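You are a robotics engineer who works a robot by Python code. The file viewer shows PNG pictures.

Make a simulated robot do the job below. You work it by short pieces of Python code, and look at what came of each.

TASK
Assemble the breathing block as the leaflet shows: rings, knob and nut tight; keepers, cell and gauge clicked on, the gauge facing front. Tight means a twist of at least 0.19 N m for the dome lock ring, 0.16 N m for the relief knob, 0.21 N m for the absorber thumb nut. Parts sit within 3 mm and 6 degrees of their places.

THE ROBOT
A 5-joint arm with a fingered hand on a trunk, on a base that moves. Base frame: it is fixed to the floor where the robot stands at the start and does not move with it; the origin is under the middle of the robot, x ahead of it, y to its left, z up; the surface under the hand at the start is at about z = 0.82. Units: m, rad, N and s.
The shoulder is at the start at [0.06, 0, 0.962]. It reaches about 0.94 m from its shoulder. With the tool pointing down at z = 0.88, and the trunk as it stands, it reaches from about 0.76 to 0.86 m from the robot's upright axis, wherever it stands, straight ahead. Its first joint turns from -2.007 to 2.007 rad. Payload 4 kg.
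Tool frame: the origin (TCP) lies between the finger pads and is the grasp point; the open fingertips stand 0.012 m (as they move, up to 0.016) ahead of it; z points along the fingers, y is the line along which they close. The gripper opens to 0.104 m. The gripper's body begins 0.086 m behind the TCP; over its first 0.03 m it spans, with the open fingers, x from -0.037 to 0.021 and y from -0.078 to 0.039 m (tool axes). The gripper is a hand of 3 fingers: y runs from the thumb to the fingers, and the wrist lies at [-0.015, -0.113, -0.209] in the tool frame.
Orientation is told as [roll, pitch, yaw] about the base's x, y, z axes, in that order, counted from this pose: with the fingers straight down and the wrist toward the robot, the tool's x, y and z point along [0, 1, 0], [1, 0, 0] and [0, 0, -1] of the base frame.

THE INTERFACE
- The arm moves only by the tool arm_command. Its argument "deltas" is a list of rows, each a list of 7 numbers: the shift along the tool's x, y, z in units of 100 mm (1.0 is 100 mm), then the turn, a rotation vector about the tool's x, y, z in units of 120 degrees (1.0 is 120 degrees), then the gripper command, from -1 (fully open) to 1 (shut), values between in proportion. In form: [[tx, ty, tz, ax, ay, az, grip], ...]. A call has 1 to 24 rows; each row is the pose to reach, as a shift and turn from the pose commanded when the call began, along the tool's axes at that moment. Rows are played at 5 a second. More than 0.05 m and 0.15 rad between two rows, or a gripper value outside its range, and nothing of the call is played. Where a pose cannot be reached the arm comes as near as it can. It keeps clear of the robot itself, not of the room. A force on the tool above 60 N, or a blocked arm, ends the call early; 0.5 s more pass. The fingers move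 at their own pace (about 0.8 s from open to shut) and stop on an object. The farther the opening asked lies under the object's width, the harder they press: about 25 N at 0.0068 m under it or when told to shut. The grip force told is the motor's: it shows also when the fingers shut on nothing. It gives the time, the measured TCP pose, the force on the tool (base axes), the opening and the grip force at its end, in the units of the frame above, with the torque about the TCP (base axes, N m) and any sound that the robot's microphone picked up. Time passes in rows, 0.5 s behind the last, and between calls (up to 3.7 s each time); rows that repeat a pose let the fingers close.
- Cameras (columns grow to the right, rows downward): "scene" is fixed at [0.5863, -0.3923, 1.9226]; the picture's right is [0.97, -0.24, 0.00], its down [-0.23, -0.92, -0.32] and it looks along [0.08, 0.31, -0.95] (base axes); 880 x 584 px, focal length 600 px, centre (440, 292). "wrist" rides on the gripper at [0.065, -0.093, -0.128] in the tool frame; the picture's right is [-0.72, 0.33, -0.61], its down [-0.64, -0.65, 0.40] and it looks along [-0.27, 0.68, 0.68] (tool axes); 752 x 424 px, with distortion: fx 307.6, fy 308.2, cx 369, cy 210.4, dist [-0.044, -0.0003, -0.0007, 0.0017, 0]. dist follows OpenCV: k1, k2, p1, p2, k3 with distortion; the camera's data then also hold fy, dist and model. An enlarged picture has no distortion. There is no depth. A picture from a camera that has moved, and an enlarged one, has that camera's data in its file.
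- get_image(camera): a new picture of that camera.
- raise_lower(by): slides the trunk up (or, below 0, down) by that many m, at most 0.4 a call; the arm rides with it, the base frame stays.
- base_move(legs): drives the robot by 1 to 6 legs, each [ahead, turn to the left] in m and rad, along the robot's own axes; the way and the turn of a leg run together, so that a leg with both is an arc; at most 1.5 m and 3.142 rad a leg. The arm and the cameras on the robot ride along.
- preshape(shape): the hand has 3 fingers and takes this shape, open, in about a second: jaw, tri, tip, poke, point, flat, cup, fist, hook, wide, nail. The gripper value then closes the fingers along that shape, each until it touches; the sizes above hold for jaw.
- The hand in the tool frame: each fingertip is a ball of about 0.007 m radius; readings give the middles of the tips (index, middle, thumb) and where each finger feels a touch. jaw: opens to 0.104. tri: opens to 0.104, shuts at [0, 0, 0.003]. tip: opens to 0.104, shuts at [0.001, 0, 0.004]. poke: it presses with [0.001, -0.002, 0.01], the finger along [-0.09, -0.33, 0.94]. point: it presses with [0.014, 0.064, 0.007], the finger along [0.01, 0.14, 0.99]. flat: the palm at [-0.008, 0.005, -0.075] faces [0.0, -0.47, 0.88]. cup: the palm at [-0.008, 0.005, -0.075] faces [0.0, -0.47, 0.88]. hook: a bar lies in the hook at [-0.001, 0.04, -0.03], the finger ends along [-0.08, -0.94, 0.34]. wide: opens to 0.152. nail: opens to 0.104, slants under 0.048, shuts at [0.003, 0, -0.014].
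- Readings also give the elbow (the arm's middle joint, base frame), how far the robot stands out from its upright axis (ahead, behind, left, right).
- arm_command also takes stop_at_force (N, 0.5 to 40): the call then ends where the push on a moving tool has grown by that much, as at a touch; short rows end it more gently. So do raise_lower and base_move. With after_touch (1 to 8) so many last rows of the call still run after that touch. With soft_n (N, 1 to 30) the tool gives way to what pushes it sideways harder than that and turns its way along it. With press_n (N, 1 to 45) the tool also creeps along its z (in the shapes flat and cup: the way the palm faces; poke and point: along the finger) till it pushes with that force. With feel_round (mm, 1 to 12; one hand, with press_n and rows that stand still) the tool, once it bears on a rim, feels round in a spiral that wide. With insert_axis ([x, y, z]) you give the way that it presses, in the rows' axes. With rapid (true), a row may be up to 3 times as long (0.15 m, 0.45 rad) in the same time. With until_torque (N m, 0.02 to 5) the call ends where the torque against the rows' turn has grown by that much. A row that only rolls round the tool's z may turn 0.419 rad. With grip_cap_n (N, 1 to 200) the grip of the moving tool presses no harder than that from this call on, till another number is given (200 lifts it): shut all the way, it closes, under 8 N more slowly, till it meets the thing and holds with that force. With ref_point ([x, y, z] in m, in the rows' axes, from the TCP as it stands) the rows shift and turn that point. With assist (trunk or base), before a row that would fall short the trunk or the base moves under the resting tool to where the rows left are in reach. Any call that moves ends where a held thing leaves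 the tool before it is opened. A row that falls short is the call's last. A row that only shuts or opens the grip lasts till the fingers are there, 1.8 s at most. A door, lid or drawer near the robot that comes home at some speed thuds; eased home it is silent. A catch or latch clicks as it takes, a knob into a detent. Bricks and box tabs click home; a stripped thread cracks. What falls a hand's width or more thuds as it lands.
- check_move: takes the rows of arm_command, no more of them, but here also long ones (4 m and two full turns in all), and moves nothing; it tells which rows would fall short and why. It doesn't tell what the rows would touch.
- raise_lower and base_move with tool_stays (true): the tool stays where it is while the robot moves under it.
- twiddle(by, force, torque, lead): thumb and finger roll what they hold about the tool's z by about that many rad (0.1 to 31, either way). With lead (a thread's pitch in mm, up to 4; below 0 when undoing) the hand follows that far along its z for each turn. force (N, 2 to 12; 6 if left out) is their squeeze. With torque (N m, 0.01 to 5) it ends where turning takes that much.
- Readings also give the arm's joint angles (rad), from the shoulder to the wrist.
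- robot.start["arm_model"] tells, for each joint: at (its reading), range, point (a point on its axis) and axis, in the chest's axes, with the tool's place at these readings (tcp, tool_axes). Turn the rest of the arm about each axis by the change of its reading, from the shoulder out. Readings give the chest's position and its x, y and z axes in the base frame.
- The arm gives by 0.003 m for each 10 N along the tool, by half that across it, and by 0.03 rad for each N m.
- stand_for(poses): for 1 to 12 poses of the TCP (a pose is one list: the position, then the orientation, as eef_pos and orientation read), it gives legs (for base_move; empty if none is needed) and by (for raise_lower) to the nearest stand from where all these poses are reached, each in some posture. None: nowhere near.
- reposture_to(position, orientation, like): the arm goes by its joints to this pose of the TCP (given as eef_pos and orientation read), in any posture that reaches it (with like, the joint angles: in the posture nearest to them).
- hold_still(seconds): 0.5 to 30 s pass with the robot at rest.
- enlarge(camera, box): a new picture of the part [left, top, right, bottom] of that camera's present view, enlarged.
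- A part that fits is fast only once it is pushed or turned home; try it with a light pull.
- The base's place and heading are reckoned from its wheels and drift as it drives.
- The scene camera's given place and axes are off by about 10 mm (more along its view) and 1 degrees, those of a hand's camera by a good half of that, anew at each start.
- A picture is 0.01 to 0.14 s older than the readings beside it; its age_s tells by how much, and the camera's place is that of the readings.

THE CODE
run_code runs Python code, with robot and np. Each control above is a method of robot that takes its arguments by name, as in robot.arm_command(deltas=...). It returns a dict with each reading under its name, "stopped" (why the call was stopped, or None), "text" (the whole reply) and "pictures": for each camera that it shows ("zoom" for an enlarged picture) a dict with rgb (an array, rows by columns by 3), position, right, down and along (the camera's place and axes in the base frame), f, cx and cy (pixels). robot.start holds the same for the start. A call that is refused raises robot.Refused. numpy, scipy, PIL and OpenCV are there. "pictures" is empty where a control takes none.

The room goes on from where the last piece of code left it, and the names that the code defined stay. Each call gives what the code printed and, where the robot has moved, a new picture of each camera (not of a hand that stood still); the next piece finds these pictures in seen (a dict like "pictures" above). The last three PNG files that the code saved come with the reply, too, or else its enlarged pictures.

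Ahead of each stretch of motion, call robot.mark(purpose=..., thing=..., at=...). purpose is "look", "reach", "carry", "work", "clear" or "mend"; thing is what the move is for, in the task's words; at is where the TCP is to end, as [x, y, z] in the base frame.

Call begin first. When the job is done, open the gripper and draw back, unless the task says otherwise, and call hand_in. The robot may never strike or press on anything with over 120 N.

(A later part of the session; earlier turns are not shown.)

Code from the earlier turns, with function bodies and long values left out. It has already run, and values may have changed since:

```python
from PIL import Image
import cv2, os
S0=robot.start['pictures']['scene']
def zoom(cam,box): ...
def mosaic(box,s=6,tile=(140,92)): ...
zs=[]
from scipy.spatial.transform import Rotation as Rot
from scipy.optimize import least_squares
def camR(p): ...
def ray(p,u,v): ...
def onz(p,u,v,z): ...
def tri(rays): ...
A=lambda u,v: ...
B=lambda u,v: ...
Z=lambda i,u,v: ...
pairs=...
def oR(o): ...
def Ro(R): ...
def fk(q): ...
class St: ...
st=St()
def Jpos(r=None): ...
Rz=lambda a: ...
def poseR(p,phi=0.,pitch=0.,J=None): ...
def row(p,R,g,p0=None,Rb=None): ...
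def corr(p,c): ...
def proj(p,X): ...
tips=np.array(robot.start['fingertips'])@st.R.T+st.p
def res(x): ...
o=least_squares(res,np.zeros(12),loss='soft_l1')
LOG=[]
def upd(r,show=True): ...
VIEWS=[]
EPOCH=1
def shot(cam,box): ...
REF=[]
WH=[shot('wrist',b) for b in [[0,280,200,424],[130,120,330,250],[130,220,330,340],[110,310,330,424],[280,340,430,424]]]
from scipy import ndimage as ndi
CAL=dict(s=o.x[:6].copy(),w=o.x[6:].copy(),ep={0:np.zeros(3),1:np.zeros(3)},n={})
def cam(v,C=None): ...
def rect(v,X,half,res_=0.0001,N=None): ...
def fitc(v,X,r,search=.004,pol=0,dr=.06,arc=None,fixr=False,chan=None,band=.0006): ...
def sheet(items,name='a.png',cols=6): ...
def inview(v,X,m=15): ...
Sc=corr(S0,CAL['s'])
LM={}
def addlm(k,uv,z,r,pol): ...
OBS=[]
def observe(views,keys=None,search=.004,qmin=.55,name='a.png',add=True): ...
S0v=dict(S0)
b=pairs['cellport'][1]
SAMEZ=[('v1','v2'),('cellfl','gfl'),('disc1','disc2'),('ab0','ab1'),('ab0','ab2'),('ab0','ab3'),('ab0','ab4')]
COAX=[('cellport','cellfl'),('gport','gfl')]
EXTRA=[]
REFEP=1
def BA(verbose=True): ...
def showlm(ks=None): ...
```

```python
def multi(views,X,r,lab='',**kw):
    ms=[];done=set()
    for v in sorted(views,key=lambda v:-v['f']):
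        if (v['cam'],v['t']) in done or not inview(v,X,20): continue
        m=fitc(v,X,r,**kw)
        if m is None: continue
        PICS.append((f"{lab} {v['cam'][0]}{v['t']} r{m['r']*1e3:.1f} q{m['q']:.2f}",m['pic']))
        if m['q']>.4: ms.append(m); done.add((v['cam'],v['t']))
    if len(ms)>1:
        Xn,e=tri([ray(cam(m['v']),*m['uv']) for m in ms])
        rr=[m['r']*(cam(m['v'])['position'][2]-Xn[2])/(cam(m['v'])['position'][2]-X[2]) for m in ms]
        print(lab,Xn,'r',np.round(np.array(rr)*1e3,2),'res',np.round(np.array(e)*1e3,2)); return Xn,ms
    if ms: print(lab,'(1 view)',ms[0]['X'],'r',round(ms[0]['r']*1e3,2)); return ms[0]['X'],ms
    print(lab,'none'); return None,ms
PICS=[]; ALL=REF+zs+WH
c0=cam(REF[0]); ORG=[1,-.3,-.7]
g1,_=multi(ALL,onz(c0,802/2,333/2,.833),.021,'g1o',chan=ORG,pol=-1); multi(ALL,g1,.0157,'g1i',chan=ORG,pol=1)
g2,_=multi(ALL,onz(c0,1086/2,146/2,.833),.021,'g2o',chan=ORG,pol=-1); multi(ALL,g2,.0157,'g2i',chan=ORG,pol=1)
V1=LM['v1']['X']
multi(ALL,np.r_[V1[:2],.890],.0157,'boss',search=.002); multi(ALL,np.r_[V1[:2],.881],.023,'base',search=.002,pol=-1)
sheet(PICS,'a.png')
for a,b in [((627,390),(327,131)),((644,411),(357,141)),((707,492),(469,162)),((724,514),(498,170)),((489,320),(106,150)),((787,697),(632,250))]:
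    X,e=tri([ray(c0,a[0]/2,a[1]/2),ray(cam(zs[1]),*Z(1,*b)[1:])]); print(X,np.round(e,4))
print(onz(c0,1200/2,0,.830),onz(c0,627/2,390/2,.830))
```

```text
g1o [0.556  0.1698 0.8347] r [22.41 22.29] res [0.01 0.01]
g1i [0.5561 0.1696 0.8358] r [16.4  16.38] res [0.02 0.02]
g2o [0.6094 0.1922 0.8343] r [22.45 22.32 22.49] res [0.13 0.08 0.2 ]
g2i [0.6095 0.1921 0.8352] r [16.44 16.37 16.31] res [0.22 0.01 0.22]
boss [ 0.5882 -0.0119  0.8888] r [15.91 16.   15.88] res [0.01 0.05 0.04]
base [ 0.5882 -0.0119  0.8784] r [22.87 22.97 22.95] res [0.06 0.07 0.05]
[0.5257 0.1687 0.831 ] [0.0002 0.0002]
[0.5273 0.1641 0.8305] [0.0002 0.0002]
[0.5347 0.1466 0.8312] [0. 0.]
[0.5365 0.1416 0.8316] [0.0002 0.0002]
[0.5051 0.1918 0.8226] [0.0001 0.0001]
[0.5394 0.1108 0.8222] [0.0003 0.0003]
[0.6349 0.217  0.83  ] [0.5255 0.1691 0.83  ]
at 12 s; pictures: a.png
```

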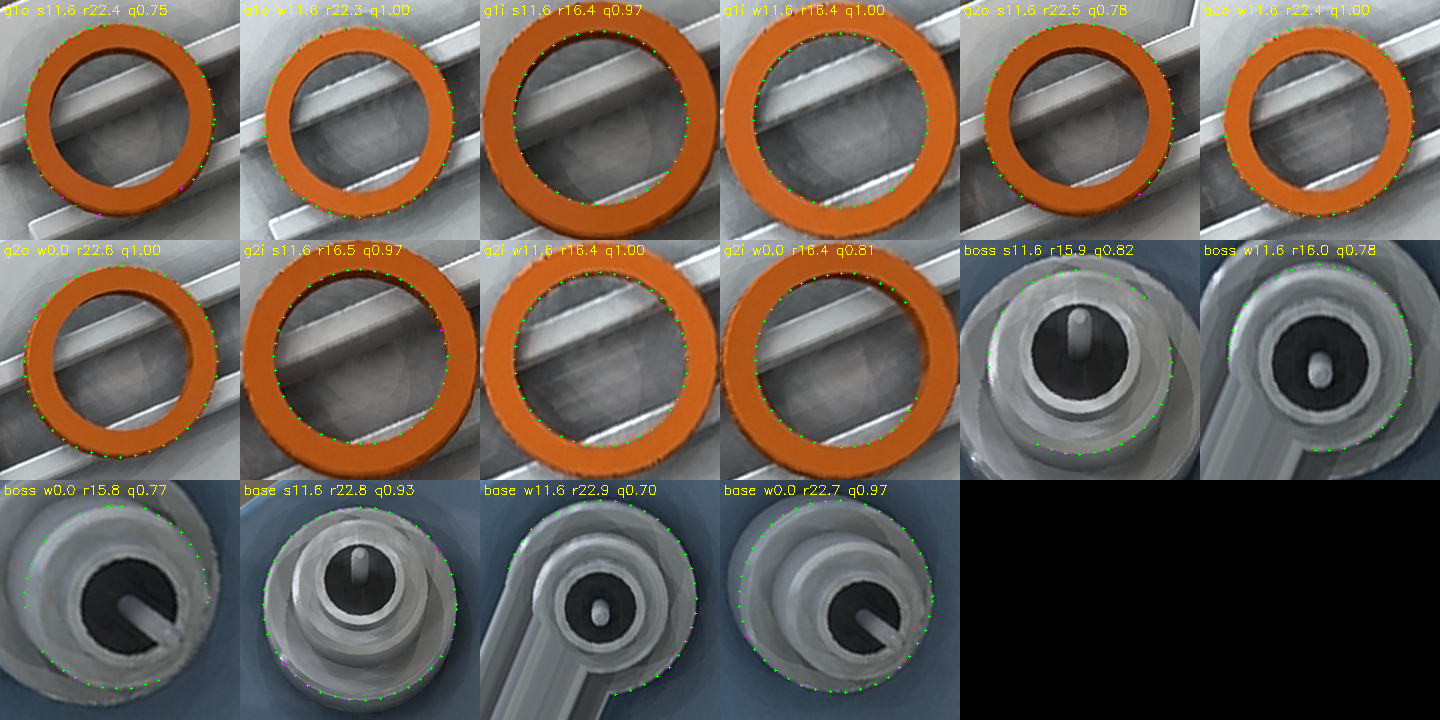

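```python
st.phi=0.; st.g=-1.; st.pitch=0.
JS=[Jpos()]; JFIX=Jpos().copy()
gw=lambda w:float(np.clip(1-2*w/0.104,-1,1))
def path(wps,vmax=.036,n=None,ease=True):
    """wps: list of (p, phi in deg, grip or None); corners are rounded"""
    K=[np.r_[st.p,st.phi,st.g]]
    for p,ph,g in wps: K.append(np.r_[p,K[-1][3] if ph is None else np.radians(ph),K[-1][4] if g is None else g])
    K=np.array(K)
    for _ in range(3):
        if len(K)<3: break
        N=[K[0]]
        for i in range(1,len(K)-1):
            for j in (i-1,i+1):
                L=np.linalg.norm(K[j,:3]-K[i,:3]); N.append(K[i]+(K[j]-K[i])*min(.25,.02/max(L,1e-9)))
        K=np.array(N+[K[-1]])
    az=np.unwrap(np.arctan2(K[:,1]-JFIX[1],K[:,0]-JFIX[0]))
    d=np.maximum(np.linalg.norm(np.diff(K[:,:3],axis=0),axis=1)/vmax,np.hypot(np.diff(K[:,3]),np.diff(az)-1.3*np.diff(K[:,3]))/.105)+1e-6
    s=np.r_[0,np.cumsum(d)]; T=s[-1]
    if n is None: n=int(np.ceil(T+(2 if ease else 0)))
    w=np.minimum(1,np.minimum(np.arange(1,n+1)/2.,np.arange(n,0,-1)/2.8)) if ease else np.ones(n)
    u=np.cumsum(w)/w.sum()*T
    Q=np.array([np.interp(u,s,K[:,k]) for k in range(5)]).T
    return [(q[:3],q[3],q[4]) for q in Q]
def rows_of(Q): return [row(p,poseR(p,ph,J=JFIX),float(np.clip(g,-1,1))) for p,ph,g in Q]
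TRK=[]
def play(Q,check=True,**kw):
    for i in range(0,len(Q),24):
        q=Q[i:i+24]; rows=rows_of(q)
        if check:
            c=robot.check_move(deltas=rows)
            if 'every row is in reach' not in c['text']: print('NOT PLAYED',c['text']); return None
        r=upd(robot.arm_command(deltas=rows,**kw))
        st.p,st.phi,st.g=np.array(q[-1][0]),q[-1][1],q[-1][2]; st.R=poseR(st.p,st.phi,J=JFIX)
        if r['stopped'] or any(k in kw for k in('press_n','soft_n','feel_round')):
            print(r['text']); st.p=st.pm.copy(); st.R=poseR(st.p,st.phi,J=JFIX); return r
        dp=st.pm-st.p; dr=Rot.from_matrix(st.Rm@st.R.T).as_rotvec(); TRK.append((st.p.copy(),dp,dr))
        print('   read-cmd mm',np.round(dp*1e3,1),'mrad',np.round(dr*1e3,1),'tips',r['fingertips'])
    return r
def go(*wps,vmax=.036,n=None,ease=True,**kw): return play(path(list(wps),vmax,n,ease),**kw)
robot.mark(purpose='reach',thing='first orange gasket',at=[.556,.17,.838])
r=upd(robot.preshape(shape='tip')); print(r['text'])
r=go(([.590,.135,1.02],-20,gw(.08)))
```

```text
t 12.5 p [0.699, 0.0501, 1.3789] o [-0.004, 0.0, 0.419] F [0.2, 0.0, 0.3] T [-0.02, -0.03, 0.0] gap 0.1034 gf 0.0 stop None {}
t: 12.5
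eef_pos: [0.699, 0.0501, 1.3789]
orientation: [-0.004, 0.0, 0.419]
force: [0.2, 0.0, 0.3]
torque: [-0.02, -0.03, 0.0]
finger_gap: 0.1034
gripper_force: 0.0
shape: tip
fingertips: [[0.0006, 0.0576, 0.0036], [-0.009, -0.0039, -0.0443], [0.0005, -0.0592, 0.0025]]
joint angles: [0.007, 0.012, 0.0, 1.868, 0.0, 0.616, -0.005]
elbow: [0.2809, -0.1501, 1.6614]
trunk travel left (down, up): [-0.835, 0.155]
robot x, y, heading: [0.1896, -0.1915, 0.427]
stands out: [0.631, 0.286, 0.326, 0.326]
chest position: [0.1886, -0.1911, 1.3218]
chest axes: [[0.9129, 0.4081, 0.0], [-0.4081, 0.9129, -0.0001], [-0.0001, 0.0001, 1.0]]
t 15.6 p [0.5905, 0.1335, 1.0189] o [-0.349, -0.002, 1.152] F [-0.2, 0.3, 0.0] T [-0.01, -0.02, 0.04] gap 0.0876 gf 0.1 stop None {"joints allow a turn about the tool's z of": [0.0, 0.0]}
   read-cmd mm [ 0.5 -1.5 -1.1] mrad [ 1.9 -0.8 -1.6] tips [[0.0005, 0.0464, 0.0059], [-0.009, -0.0025, -0.048], [-0.0007, -0.0449, 0.0042]]
at 16 s; pictures: scene, wrist
```

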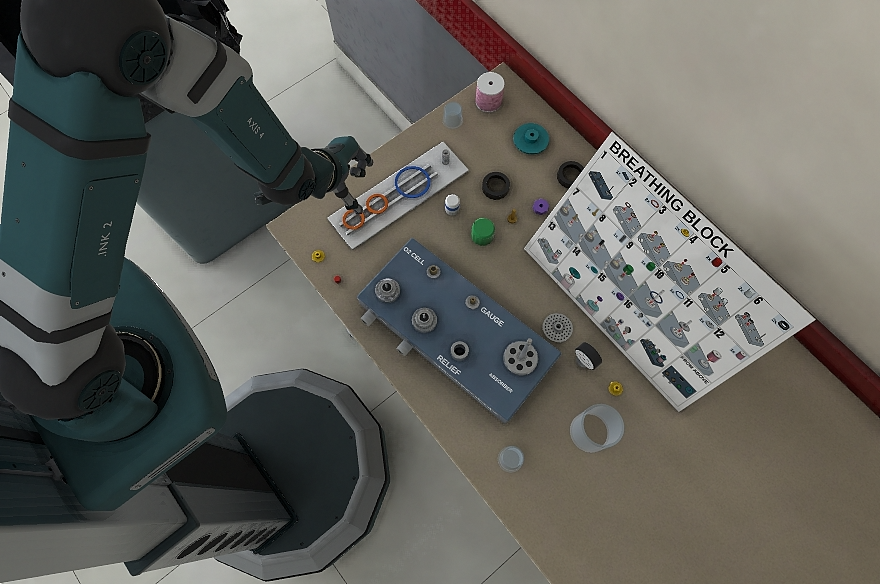

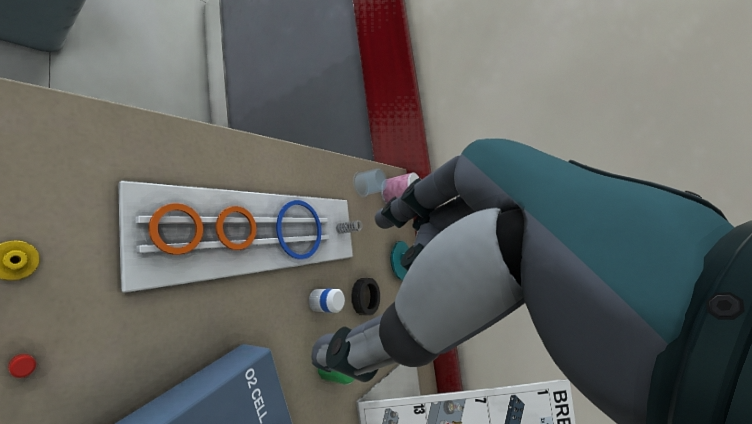

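```python
def full(camn): 
    p=dict(seen[camn]); p.update(cam=camn,epoch=EPOCH,t=st.r['t'],r=LOG[-1]); return p
def look(camn,X,half=None,k=6):
    v=dict(robot.get_image(camera=camn)['pictures'][camn]); v.update(cam=camn,epoch=EPOCH,t=st.r['t'],r=LOG[-1])
    c=cam(v); u,w=proj(c,X)[0]; H,W=v['rgb'].shape[:2]
    if camn=='wrist':
        x,y=(u-c['cx'])/c['f'],(w-c['cy'])/c['f']; r2=x*x+y*y; d=1-.044*r2-.0003*r2*r2; u,w=c['cx']+c['f']*x*d,c['cy']+c['f']*y*d
    if half is not None: k=min(6,H/2/(half*c['f']/((np.array(X)-c['position'])@c['along'])))
    k=max(k,1.01); hw,hh=W/k/2,H/k/2
    if not(-5<u<W+5 and -5<w<H+5) or (np.array(X)-c['position'])@c['along']<=0: return None
    u=np.clip(u,hw,W-hw); w=np.clip(w,hh,H-hh)
    return shot(camn,[u-hw,w-hh,u+hw,w+hh])
def toW(p,e=None):
    e=CAL['ep'][EPOCH] if e is None else e
    return (np.atleast_2d(p)-[.7,0,0])@Rz(e[2]).T+[.7+e[0],e[1],0]
def tipsW(r=None):
    r=r or st.r
    return toW(np.array(r['fingertips'])@oR(r['orientation']).T+r['eef_pos'])
def ball(img,v,X,r=.007,col=(0,255,0),k=1):
    c=cam(v); d=np.array(X)-c['position']; d/=np.linalg.norm(d); e1=np.cross(d,[0.3,0.1,1]); e1/=np.linalg.norm(e1); e2=np.cross(d,e1)
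    th=np.linspace(0,2*np.pi,40); uv=proj(c,X+r*(np.outer(np.cos(th),e1)+np.outer(np.sin(th),e2)))
    for a in uv: cv2.circle(img,(int((a[0]+.5)*k),int((a[1]+.5)*k)),1,col,-1)
def big(v,k=1.5,gain=1.25): return cv2.resize(np.clip(v['rgb']*gain,0,255).astype(np.uint8),None,fx=k,fy=k,interpolation=cv2.INTER_CUBIC)
T=tipsW(); vs=look('scene',st.pm); vi=look('wrist',T[0],k=4); vt=look('wrist',T[2],k=4)
for v,nm in[(vs,'a'),(vi,'b'),(vt,'c')]:
    im=big(v)
    for X in T: ball(im,v,X,k=1.5)
    Image.fromarray(im).save(nm+'.png')
W2=[look('wrist',X,k=4) for X in [g1,g2,LM['disc1']['X'],LM['m_keeper']['X'],LM['m_spring top']['X'],LM['m_cell top']['X'],LM['m_blockBL']['X']]]
```

```text
at 16 s; pictures: a.png, b.png, c.png
```

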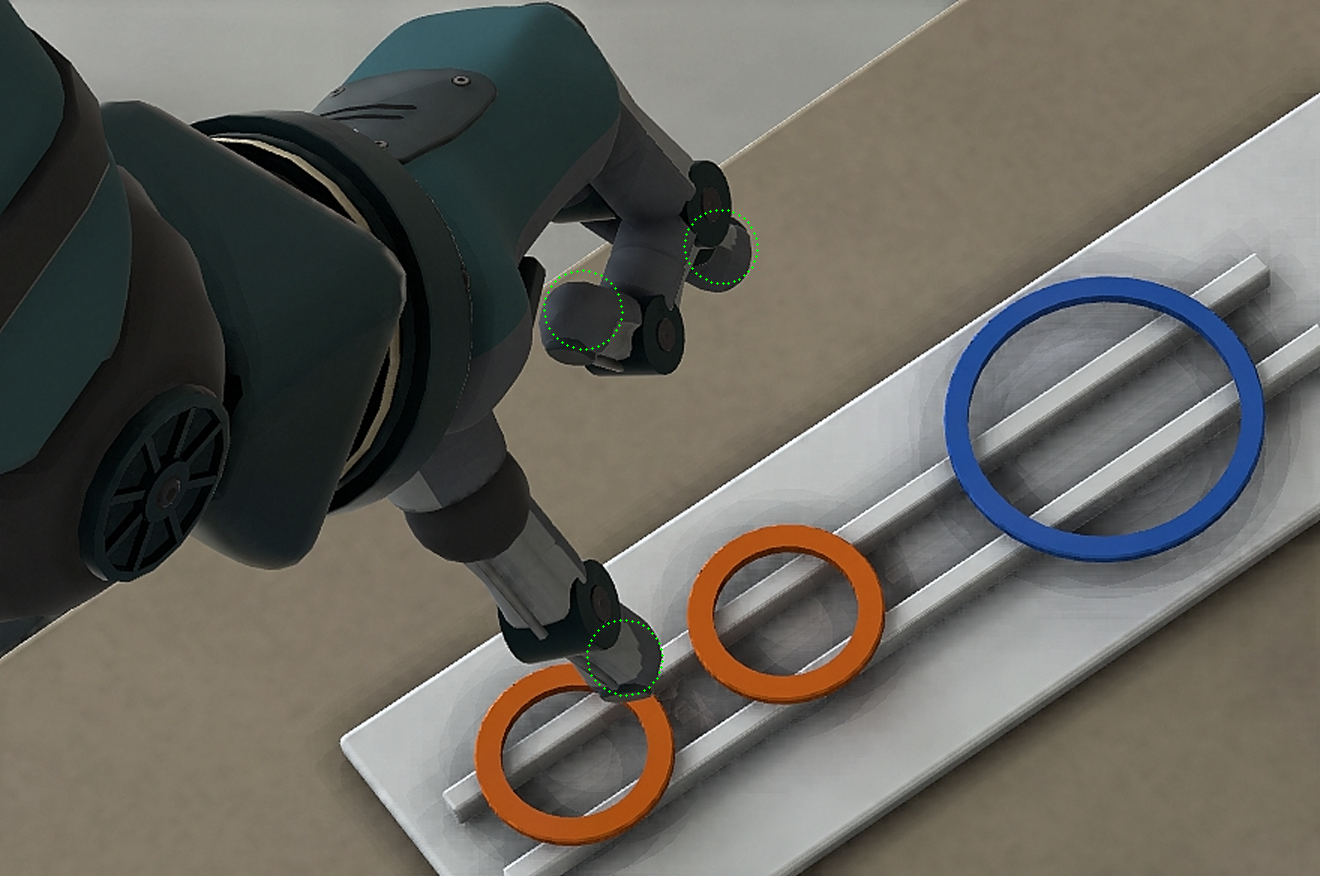

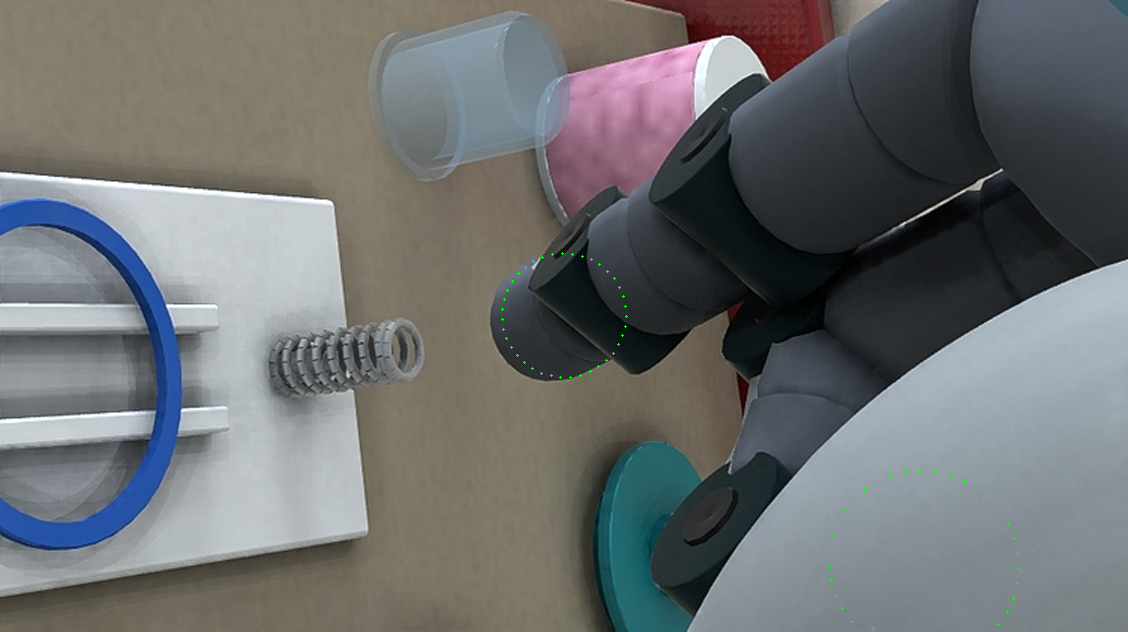

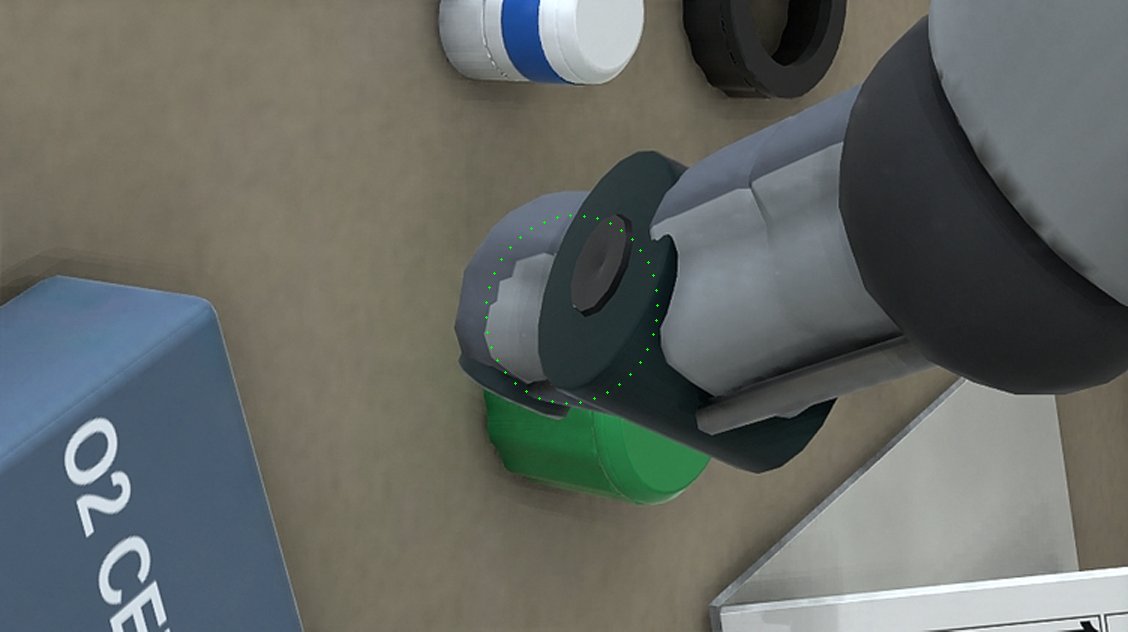

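```python
def model_pts(M,X,c,tilt=(0,0),n=72):
    """M: list of (kind,r,z[,z1]); kinds all/far/near circles, side lines. gives local points, tangents, edge index"""
    Rt=Rot.from_rotvec([tilt[0],tilt[1],0]).as_matrix()
    dv=Rt.T@(c['position']-np.array(X)); a0=np.arctan2(dv[1],dv[0]); D=np.hypot(dv[0],dv[1])
    P=[];T=[];I=[]
    for i,e in enumerate(M['e']):
        kind,r,z=e[:3]; lim=np.arccos(min(r/max(D,1e-6),1))
        if kind=='side':
            if D<=r: continue
            m=max(3,int(abs(e[3]-z)/(2*np.pi*r/n))); m=min(m,n//2)
            for s in(-1,1):
                for zz in np.linspace(z,e[3],m+2)[1:-1]: P.append([r*np.cos(a0+s*lim),r*np.sin(a0+s*lim),zz]);T.append([0,0,s]);I.append(i)
            continue
        for a in np.linspace(-np.pi,np.pi,n,endpoint=False):
            if kind=='near' and abs(a)>lim or kind=='far' and abs(a)<lim: continue
            P.append([r*np.cos(a0+a),r*np.sin(a0+a),z]);T.append([-np.sin(a0+a),np.cos(a0+a),0]);I.append(i)
    return np.array(P),np.array(T,float),np.array(I)
def grad(v,chan):
    key=('g',None if chan is None else tuple(chan))
    if key not in v:
        f=v['rgb'].astype(np.float32)
        if chan is not None: f=(f@np.array(chan,np.float32))[...,None]
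        f=ndi.gaussian_filter(f,(1.,1.,0)); gy,gx=np.gradient(f,axis=(0,1)); v[key]=(gx.astype(np.float16),gy.astype(np.float16))
    return [a.astype(np.float32) for a in v[key]]
def gresp(G,uv,nr):
    sh=uv.shape[:-1]; x=uv[...,0].reshape(-1,sh[-1]).astype(np.float32); y=uv[...,1].reshape(-1,sh[-1]).astype(np.float32)
    a=cv2.remap(G[0],x,y,cv2.INTER_LINEAR).reshape(sh+(-1,)); b=cv2.remap(G[1],x,y,cv2.INTER_LINEAR).reshape(sh+(-1,))
    return np.linalg.norm(a*nr[:,0:1]+b*nr[:,1:2],axis=-1)
def fitm(M,views,X0,search=.003,zsearch=None,tilt=False,t0=(0,0),zsig=None,lab='',show=True,band=.0006,quiet=False):
    views=[v for v in views if v is not None]; X=np.array(X0,float); t=np.array(t0,float)
    cs=[cam(v) for v in views]; Gs=[grad(v,M.get('chan')) for v in views]
    if zsig is None: zsig=1e-5 if len(views)==1 else .02
    def geom(c,X,t):
        P,T,I=model_pts(M,X,c,t); Rt=Rot.from_rotvec([t[0],t[1],0]).as_matrix(); W=P@Rt.T+X
        uv=proj(c,W); d=proj(c,W+1e-4*T@Rt.T)-uv; d/=np.linalg.norm(d,axis=1,keepdims=True)
        return P,W,uv,np.c_[d[:,1],-d[:,0]],I
    if search>0:
        zs_=(0 if len(views)==1 else search) if zsearch is None else zsearch; stp=max(.00025,search/12)
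        g=np.arange(-search,search+1e-9,stp); gz=np.arange(-zs_,zs_+1e-9,stp*1.5) if zs_ else np.zeros(1)
        O=np.array(np.meshgrid(g,g,gz)).reshape(3,-1).T; sc=0
        for c,G in zip(cs,Gs):
            P,W,uv,nr,I=geom(c,X,t); k=max(1,len(W)//90); W=W[::k]; nr=nr[::k]
            U=proj(c,(W[None]+O[:,None]).reshape(-1,3)).reshape(len(O),-1,2); s=np.sqrt(gresp(G,U,nr)).mean(1); sc=sc+s/s.mean()
        X=X+O[sc.argmax()]
    for b in(band,band*.7,band*.5):
        D=[]
        for c,G in zip(cs,Gs):
            P,W,uv,nr,I=geom(c,X,t); pxs=((X-c['position'])@c['along'])/c['f']; bb=max(2,b/pxs)
            d=np.arange(-bb,bb+.01,.25); R_=gresp(G,uv[None]+d[:,None,None]*nr[None],nr); i=R_.argmax(0); m=R_.max(0)
            ok=(i>0)&(i<len(d)-1)&(m>max(M.get('gmin',.8),.15*np.percentile(m,80)))
            D.append((c,P[ok],(uv+d[i,None]*nr)[ok],nr[ok],max(.6,.00008/pxs),len(P),pxs,I[ok]))
        def f(x):
            Rt=Rot.from_rotvec([x[3],x[4],0]).as_matrix()
            return np.concatenate([((proj(c,P@Rt.T+x[:3])-E)*nr).sum(1)/sg for c,P,E,nr,sg,*_ in D if len(P)]+[[(x[2]-X0[2])/zsig*3],(x[3:]-t0)/(.3 if tilt else 1e-5)])
        o_=least_squares(f,np.r_[X,t],loss='cauchy',x_scale=[1e-3]*3+[.05]*2); X,t=o_.x[:3],o_.x[3:]
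    qs=[];i=0
    for v,(c,P,E,nr,sg,n,pxs,I) in zip(views,D):
        e=o_.fun[i:i+len(P)]; i+=len(P); inl=np.abs(e)<2; qs.append(inl.sum()/n)
        if show:
            _,W,uv,_,_=geom(c,X,t); m=(uv.min(0)+uv.max(0))/2; h=np.ptp(uv,axis=0).max()*.65+8; S=400; k=S/2/h
            im=cv2.warpAffine(np.clip(v['rgb']*1.3,0,255).astype(np.uint8),np.array([[k,0,S/2-k*m[0]],[0,k,S/2-k*m[1]]]),(S,S),flags=cv2.INTER_CUBIC)
            for a in (uv-m)*k+S/2: cv2.circle(im,(int(round(a[0])),int(round(a[1]))),1,(255,0,255),-1)
            for a in ((E-m)*k+S/2)[inl]: cv2.circle(im,(int(round(a[0])),int(round(a[1]))),1,(0,255,0),-1)
            PICS.append((f"{lab} {v['cam'][0]}{v['t']} q{qs[-1]:.2f}",im))
    if not quiet: print(lab,X,'tilt deg',np.round(np.degrees(t),1),'q',np.round(qs,2))
    return dict(X=X,t=t,q=qs,uv=[proj(c,X)[0] for c in cs],views=views)
def cyl(r,z0,z1): return [('all',r,z1),('near',r,z0),('side',r,z0,z1)]
def tube(ro,ri,z0,z1): return cyl(ro,z0,z1)+[('all',ri,z1)]
MOD={'gasket':dict(e=[('far',.0224,0),('near',.0224,-.003),('near',.0164,0),('far',.0164,-.003)],chan=ORG,gmin=2)}
def obsm(k,views,search=.003,qmin=.4):
    L=LM[k]
    for v in views:
        if v is None or not inview(v,L['X'],20): continue
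        m=fitm(MOD[L['M']],[v],L['X'],search=search,lab=k,quiet=True)
        if m['q'][0]>qmin: OBS.append(dict(k=k,v=v,uv=m['uv'][0],sig=.0002))
LM['g1']=dict(X=np.r_[g1[:2],.835],M='gasket',r=None); LM['g2']=dict(X=np.r_[g2[:2],.835],M='gasket',r=None); SAMEZ.append(('g1','g2'))
PICS=[]
obsm('g1',[REF[0],WH[0],W2[0]]); obsm('g2',[REF[0],WH[0],zs[0],W2[1]])
sheet(PICS,'a.png',cols=4)
observe([W2[2]],keys=['disc1'],name='b.png')
TIPOBS=[]
def tipobs(v,i,uv,sig=.0007): TIPOBS.append((v,np.array(v['r']['fingertips'][i]),np.array(uv,float),sig))
def tipres(C,P):
    out=[]
    for v,x,uv,sg in TIPOBS:
        r=v['r']; X=oR(r['orientation'])@x; n=C['n'].get(v['t'],np.zeros(6)); X=Rot.from_rotvec(n[3:]).as_matrix()@X+n[:3]+r['eef_pos']
        X=toW(X,C['ep'][v['epoch']])[0]; c=cam(v,C); out+=list((proj(c,X)[0]-uv)*np.linalg.norm(X-c['position'])/c['f']/sg)
    return np.array(out)
EXTRA.append(tipres)
tipobs(vs,0,(716/1.5,255/1.5)); tipobs(vs,1,(582/1.5,323/1.5),.0012); tipobs(vs,2,(624/1.5,660/1.5),.0012); tipobs(vi,0,(553/1.5,318/1.5)); tipobs(vt,2,(560/1.5,300/1.5),.0012)
OBS.append(dict(k='m_spring top',v=vi,uv=np.array([401,349])/1.5,sig=.001)); OBS.append(dict(k='m_blockBL',v=vt,uv=np.array([210,301])/1.5,sig=.001))
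OBS.append(dict(k='m_tray c1',v=vi,uv=np.array([333,203])/1.5,sig=.001));OBS.append(dict(k='m_tray c2',v=vi,uv=np.array([365,531])/1.5,sig=.001))
BA(); showlm(['g1','g2','v1','v2','disc1','disc2']); print(tipres(CAL,None))
```

```text
scene 11.6 31 rms 0.11 [] 
wrist 0.0 17 rms 0.21 [] [-0.1  0.   0.2  0.1  1.  -0.1]
wrist 11.6 14 rms 0.21 [] [-0.   0.2  0.1 -0.1 -0.6  0.8]
wrist 15.6 7 rms 0.22 [] [ 0.  -0.1 -0.2  0.1 -0.  -0.7]
s [ 1.7511 11.2101 -4.5838 18.6362  4.5773 12.2721] 
w [-0.5164 -2.8635 -3.1795 -8.5636 -3.2016 -3.9969] sd [0.7 1.1 1.1 5.  2.5 4.1] 
ep {0: array([-0.0004, -0.0027,  0.0026]), 1: array([0., 0., 0.])}
g1 [0.5567 0.1704 0.8365] [1.  1.1 1.3]
g2 [0.6103 0.1926 0.8365] [1.  1.1 1.3]
v1 [ 0.5884 -0.0116  0.8944] [1.3 1.  1.2]
v2 [ 0.6401 -0.0847  0.8944] [1.6 1.  1.2]
disc1 [0.4714 0.1155 0.8297] [1.1 1.4 1.4]
disc2 [ 0.9521 -0.2859  0.8297] [3.  2.4 1.4]
[ 0.659  -0.6232 -0.2138 -1.0288 -0.1522  0.5294 -0.2279 -0.1095 -0.1045  0.819 ]
at 16 s; pictures: a.png, b.png
```

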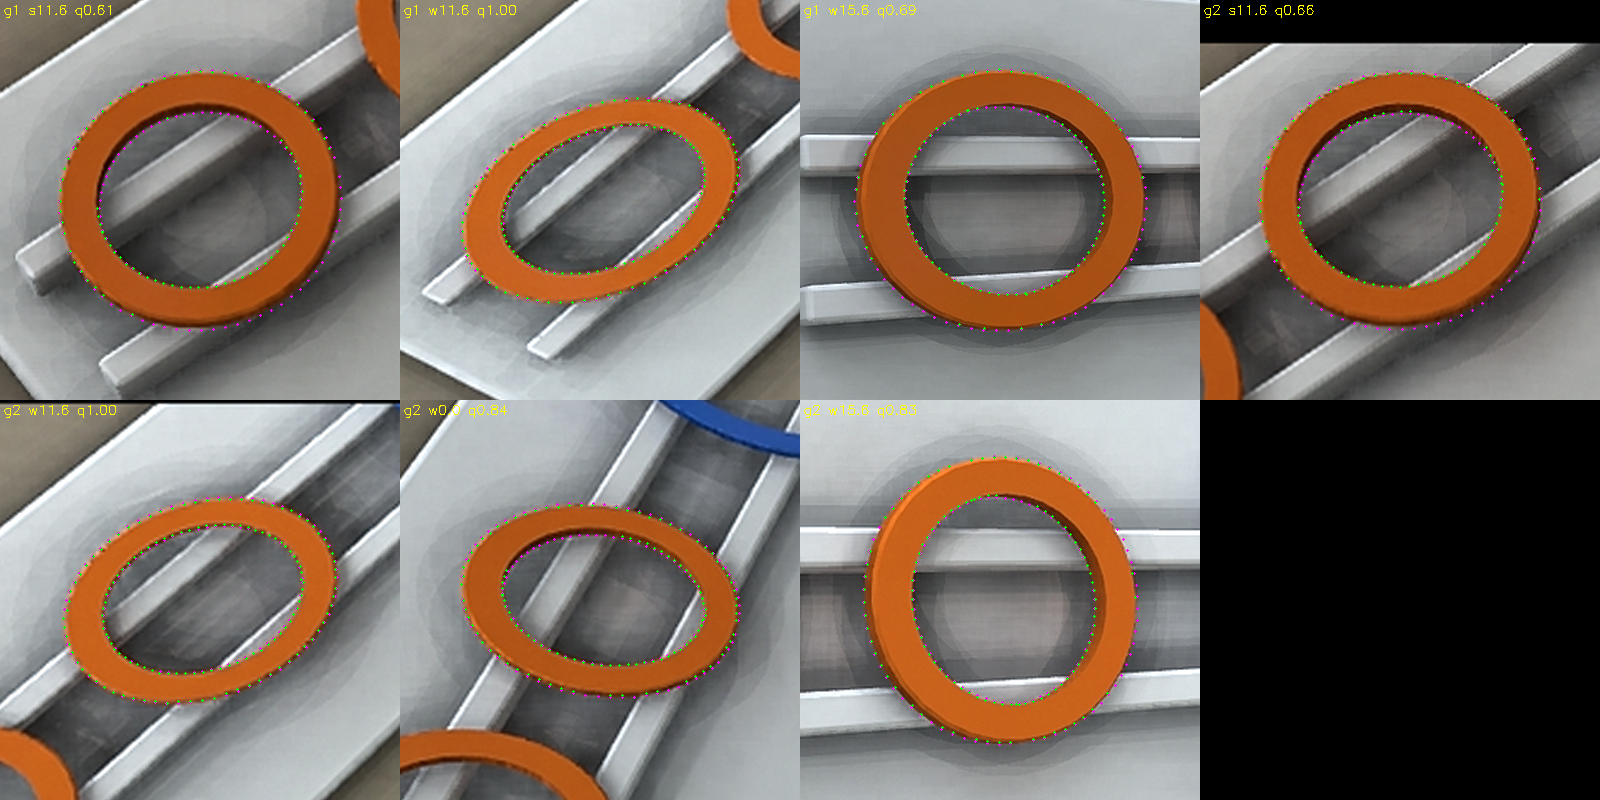

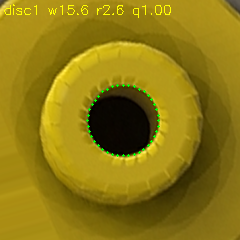

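```python
MOD['gasket']=dict(e=[('far',.0222,0),('near',.0222,-.0024),('near',.0165,0),('far',.0165,-.0024)],gmin=2)
def tcp_for(X,phi,off):
    p=np.array(X,float)
    for _ in range(4): p=np.array(X)-poseR(p,np.radians(phi),J=JFIX)@np.array(off)
    return p
def fromW(X):
    e=CAL['ep'][EPOCH]; return Rz(-e[2])@(np.array(X)-[.7+e[0],e[1],0])+[.7,0,0]
BIAS=np.array([.0003,-.0008,-.0008])
p=tcp_for(LM['g1']['X']+[0,0,-.001],-32,[0,0,.0065])-BIAS
r=go((p+[0,0,.045],-32,gw(.064)),(p,-32,gw(.062)),vmax=.025)
def showtips(name='a.png',half=.045,extra=()):
    T=tipsW(); m=(T[0]+T[2])/2; vs=[look('scene',m),look('wrist',m,half=half)]; ims=[]
    for v in vs:
        im=big(v,k=1)
        for X in T[[0,2]]: ball(im,v,X)
        for X in extra: ball(im,v,X,r=.0004,col=(255,0,255))
        ims.append(im)
    c=proj(cam(vs[0]),m)[0]; k=1.7; ims[0]=cv2.warpAffine(ims[0],np.array([[k,0,316-k*c[0]],[0,k,316-k*c[1]]]),(632,632),flags=cv2.INTER_CUBIC)
    ims[1]=cv2.resize(ims[1],(1129,632),interpolation=cv2.INTER_CUBIC)
    Image.fromarray(np.hstack(ims)).save(name); return vs
vv=showtips(); print(tipsW())
PICS=[]; obsm('g1',[vv[1]]); BA(False); showlm(['g1','g2','v1','v2'])
```

```text
t 18.8 p [0.5537, 0.17, 0.8421] o [-0.558, 0.0, 1.472] F [-0.5, -0.1, -0.3] T [0.01, 0.02, 0.01] gap 0.0643 gf 0.1 stop None {"joints allow a turn about the tool's z of": [0.0, 0.0]}
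   read-cmd mm [ 0.7 -1.5  0.3] mrad [ 0.   0.5 -2.7] tips [[0.0002, 0.038, 0.0044], [-0.0085, -0.0042, -0.0465], [-0.0003, -0.0388, 0.0025]]
[[0.5596 0.2076 0.8383]
 [0.536  0.1675 0.886 ]
 [0.5514 0.1312 0.8401]]
s [ 1.0117 12.5992 -4.584  19.9818  4.5781 14.1628] 
w [-0.6219 -2.9316 -3.3905 -9.3252 -2.7396 -1.6374] sd [0.7 1.2 1.1 5.  2.4 3.6] 
ep {0: array([-0.0009, -0.0022,  0.0027]), 1: array([0., 0., 0.])}
g1 [0.5564 0.1712 0.8363] [1. 1. 1.]
g2 [0.6101 0.1934 0.8363] [1. 1. 1.]
v1 [ 0.5877 -0.011   0.8941] [1.3 0.9 1.1]
v2 [ 0.6394 -0.0843  0.8941] [1.6 0.9 1.1]
at 19 s; pictures: scene, wrist, a.png
```

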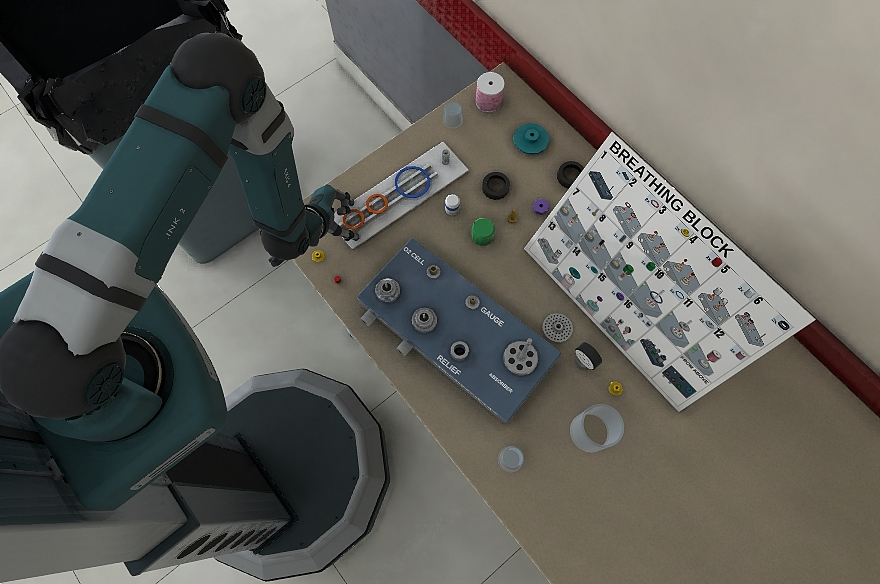

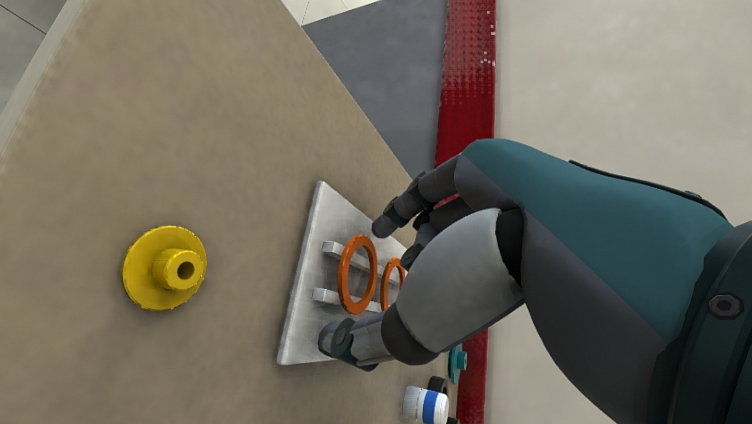

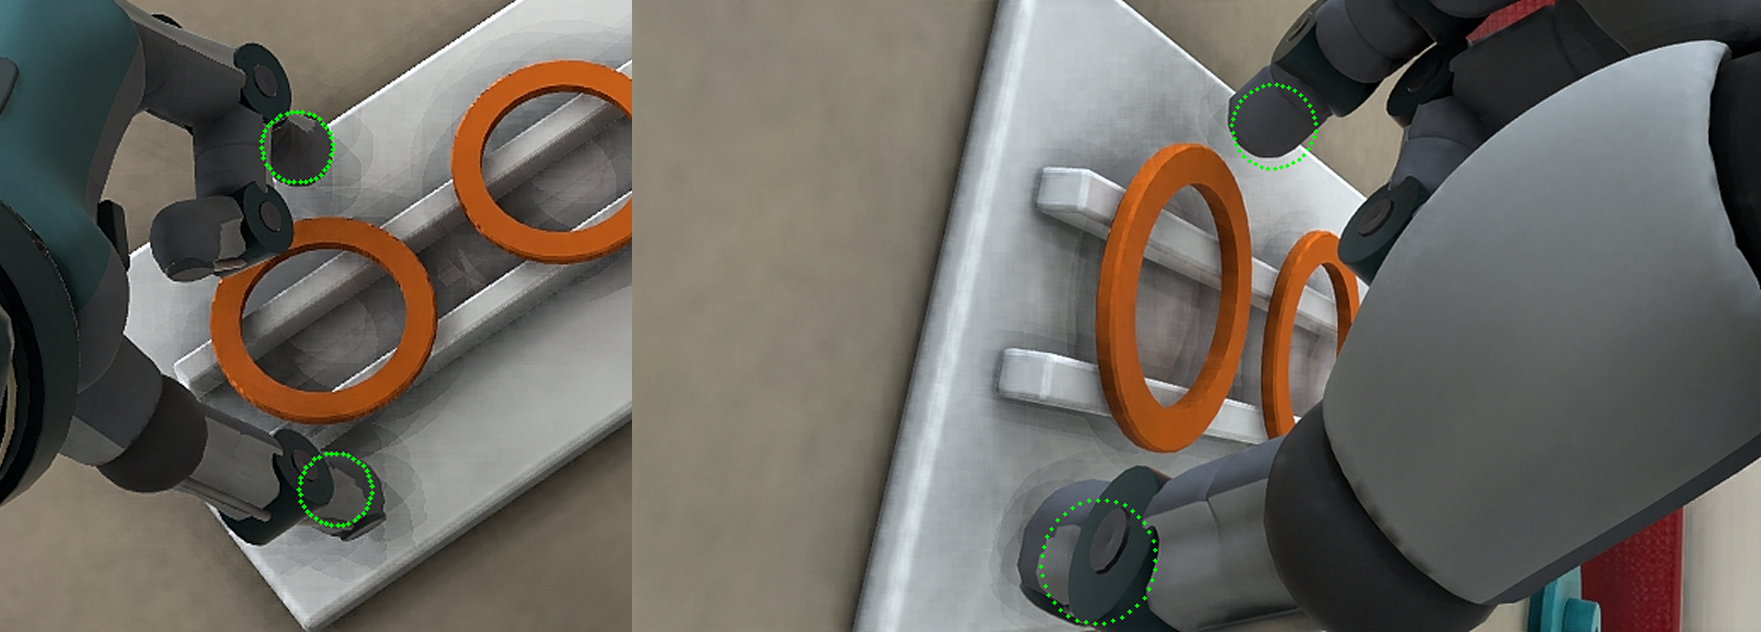

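```python
observe([look('wrist',LM['disc1']['X'],k=3)],keys=['disc1'],name=None)
p=st.p+[.0003,.0015,-.0034]
def grip(p=None,w=None,cap=6,g=1.,hold=1):
    Q=[] if p is None else [(np.array(p),st.phi,st.g if w is None else gw(w))]*2
    P=st.p if p is None else np.array(p)
    return play(Q+[(P,st.phi,g)]*hold,grip_cap_n=cap)
r=grip(p,.054,cap=6); print(r['text'])
vv=showtips(); print(tipsW())
```

```text
t 20.3 p [0.5513, 0.1726, 0.8392] o [-0.558, 0.001, 1.475] F [1.0, -0.6, 0.2] T [-0.02, 0.0, -0.01] gap 0.0408 gf 6.0 stop None {'mean force': [0.02, -0.12, 0.12], 'touch': [[-0.0015, 0.0217, 0.004], None, [0.0, -0.0226, 0.0027]], "joints allow a turn about the tool's z of": [0.0, 0.0]}
   read-cmd mm [-2.  -0.4  0.8] mrad [-0.9  0.6 -1.4] tips [[0.0, 0.0263, 0.0041], [-0.0095, -0.0037, -0.0484], [-0.0005, -0.0286, 0.004]]
t: 20.3
eef_pos: [0.5513, 0.1726, 0.8392]
orientation: [-0.558, 0.001, 1.475]
force: [1.0, -0.6, 0.2]
mean force: [0.02, -0.12, 0.12]
torque: [-0.02, 0.0, -0.01]
finger_gap: 0.0408
gripper_force: 6.0
shape: tip
fingertips: [[0.0, 0.0263, 0.0041], [-0.0095, -0.0037, -0.0484], [-0.0005, -0.0286, 0.004]]
touch: [[-0.0015, 0.0217, 0.004], -, [0.0, -0.0226, 0.0027]]
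joint angles: [-0.442, 1.29, 0.0, 2.03, 0.0, -1.005, -0.803]
elbow: [0.4618, 0.0877, 1.3818]
joints allow a turn about the tool's z of: [0.0, 0.0]
trunk travel left (down, up): [-0.835, 0.155]
robot x, y, heading: [0.1896, -0.1915, 0.427]
stands out: [0.507, 0.286, 0.326, 0.326]
chest position: [0.1886, -0.1911, 1.3218]
chest axes: [[0.913, 0.4081, 0.0], [-0.4081, 0.913, -0.0001], [0.0, 0.0001, 1.0]]
[[0.556  0.1986 0.8357]
 [0.5335 0.1706 0.8853]
 [0.5511 0.1439 0.8361]]
at 20 s; pictures: scene, wrist, a.png
```

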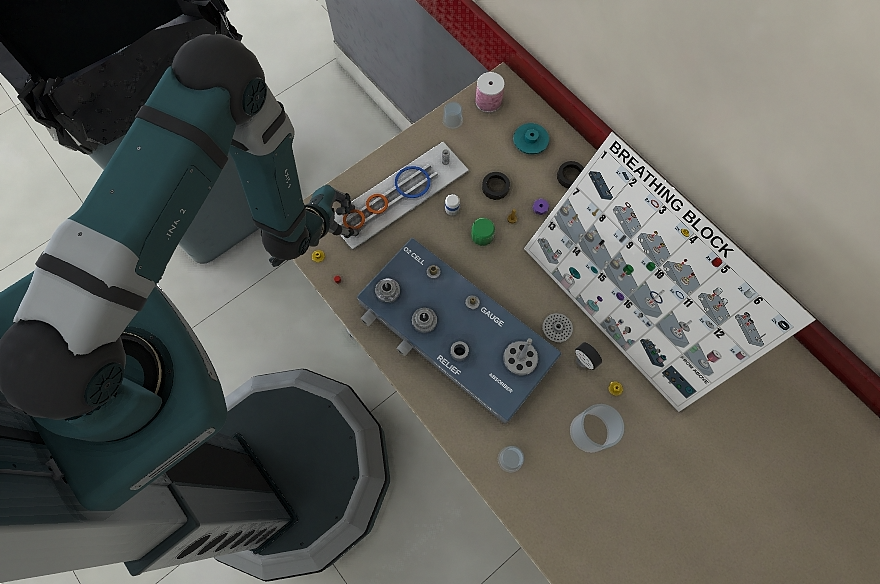

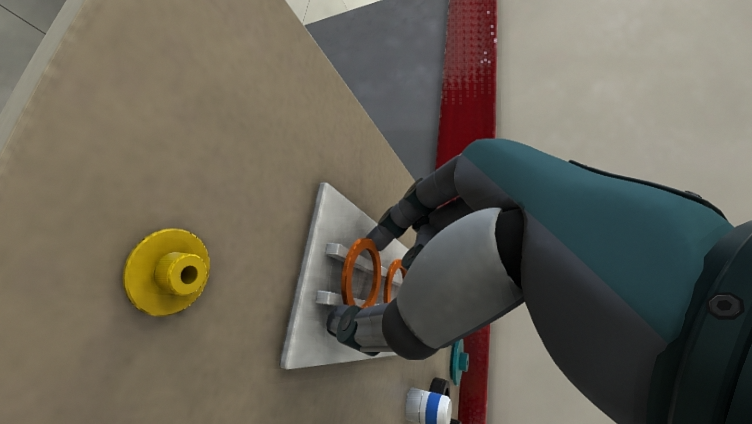

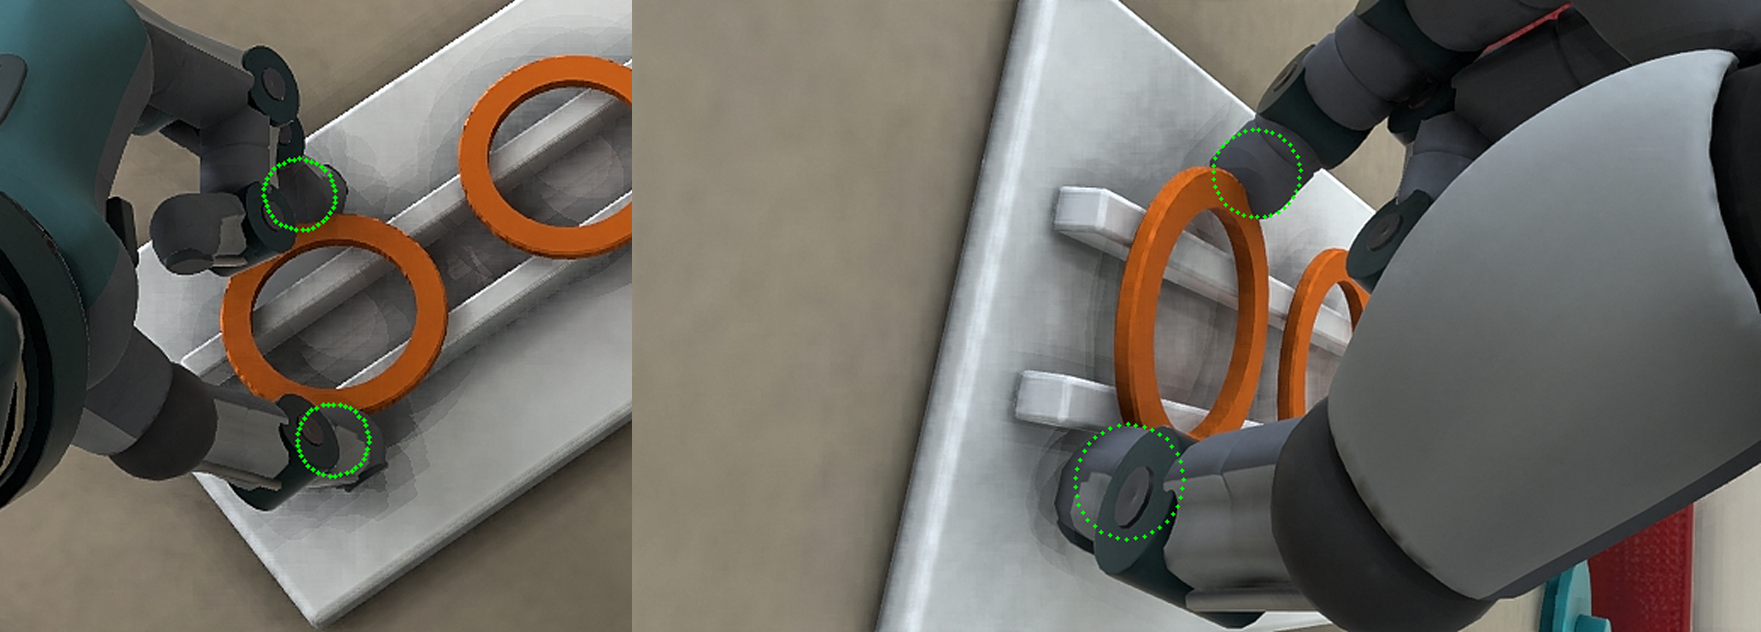

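```python
import inspect
BIAS=np.array([0,-.001,-.0002])
off=st.R.T@(LM['g1']['X']-(st.p+BIAS)); print(off)
V1=LM['v1']['X'].copy(); V2=LM['v2']['X'].copy()
p=tcp_for([V1[0],V1[1],.8975],-32,off)-BIAS
robot.mark(purpose='carry',thing='first orange gasket',at=list(p-[0,0,.012]))
r=go((np.r_[st.p[:2],.925],None,None),(np.r_[p[:2],.945],None,None),(p,None,None),vmax=.028)
def held(M,off,half=.035,tilt=True,search=.003,lab='held',**kw):
    X=toW(st.p+BIAS+st.R@off)[0]; vs=[look('scene',X),look('wrist',X,half=half)]
    return fitm(MOD[M],vs,X,search=search,tilt=tilt,lab=lab,**kw),vs
PICS=[]; h,vv=held('gasket',off); sheet(PICS,'a.png'); Image.fromarray(big(vv[1])).save('b.png')
```

```text
[-0.0017 -0.0005  0.0033]
t 23.4 p [0.584, -0.0097, 0.8994] o [-0.557, 0.002, 1.088] F [0.0, -0.1, -0.6] T [0.02, 0.03, 0.0] gap 0.0398 gf 3.0 stop None {'touch': [[-0.0008, 0.0207, 0.0057], None, [-0.0022, -0.0245, 0.0038]], "joints allow a turn about the tool's z of": [0.0, 0.0]}
   read-cmd mm [-1.1 -1.6 -0.2] mrad [-1.1  2.3  1.2] tips [[0.0, 0.0263, 0.0041], [-0.009, -0.0025, -0.0549], [-0.0005, -0.0286, 0.004]]
held [ 0.5896 -0.0118  0.8975] tilt deg [-0.7  0.5] q [0.78 0.31]
at 23 s; pictures: scene, wrist, a.png, b.png
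```

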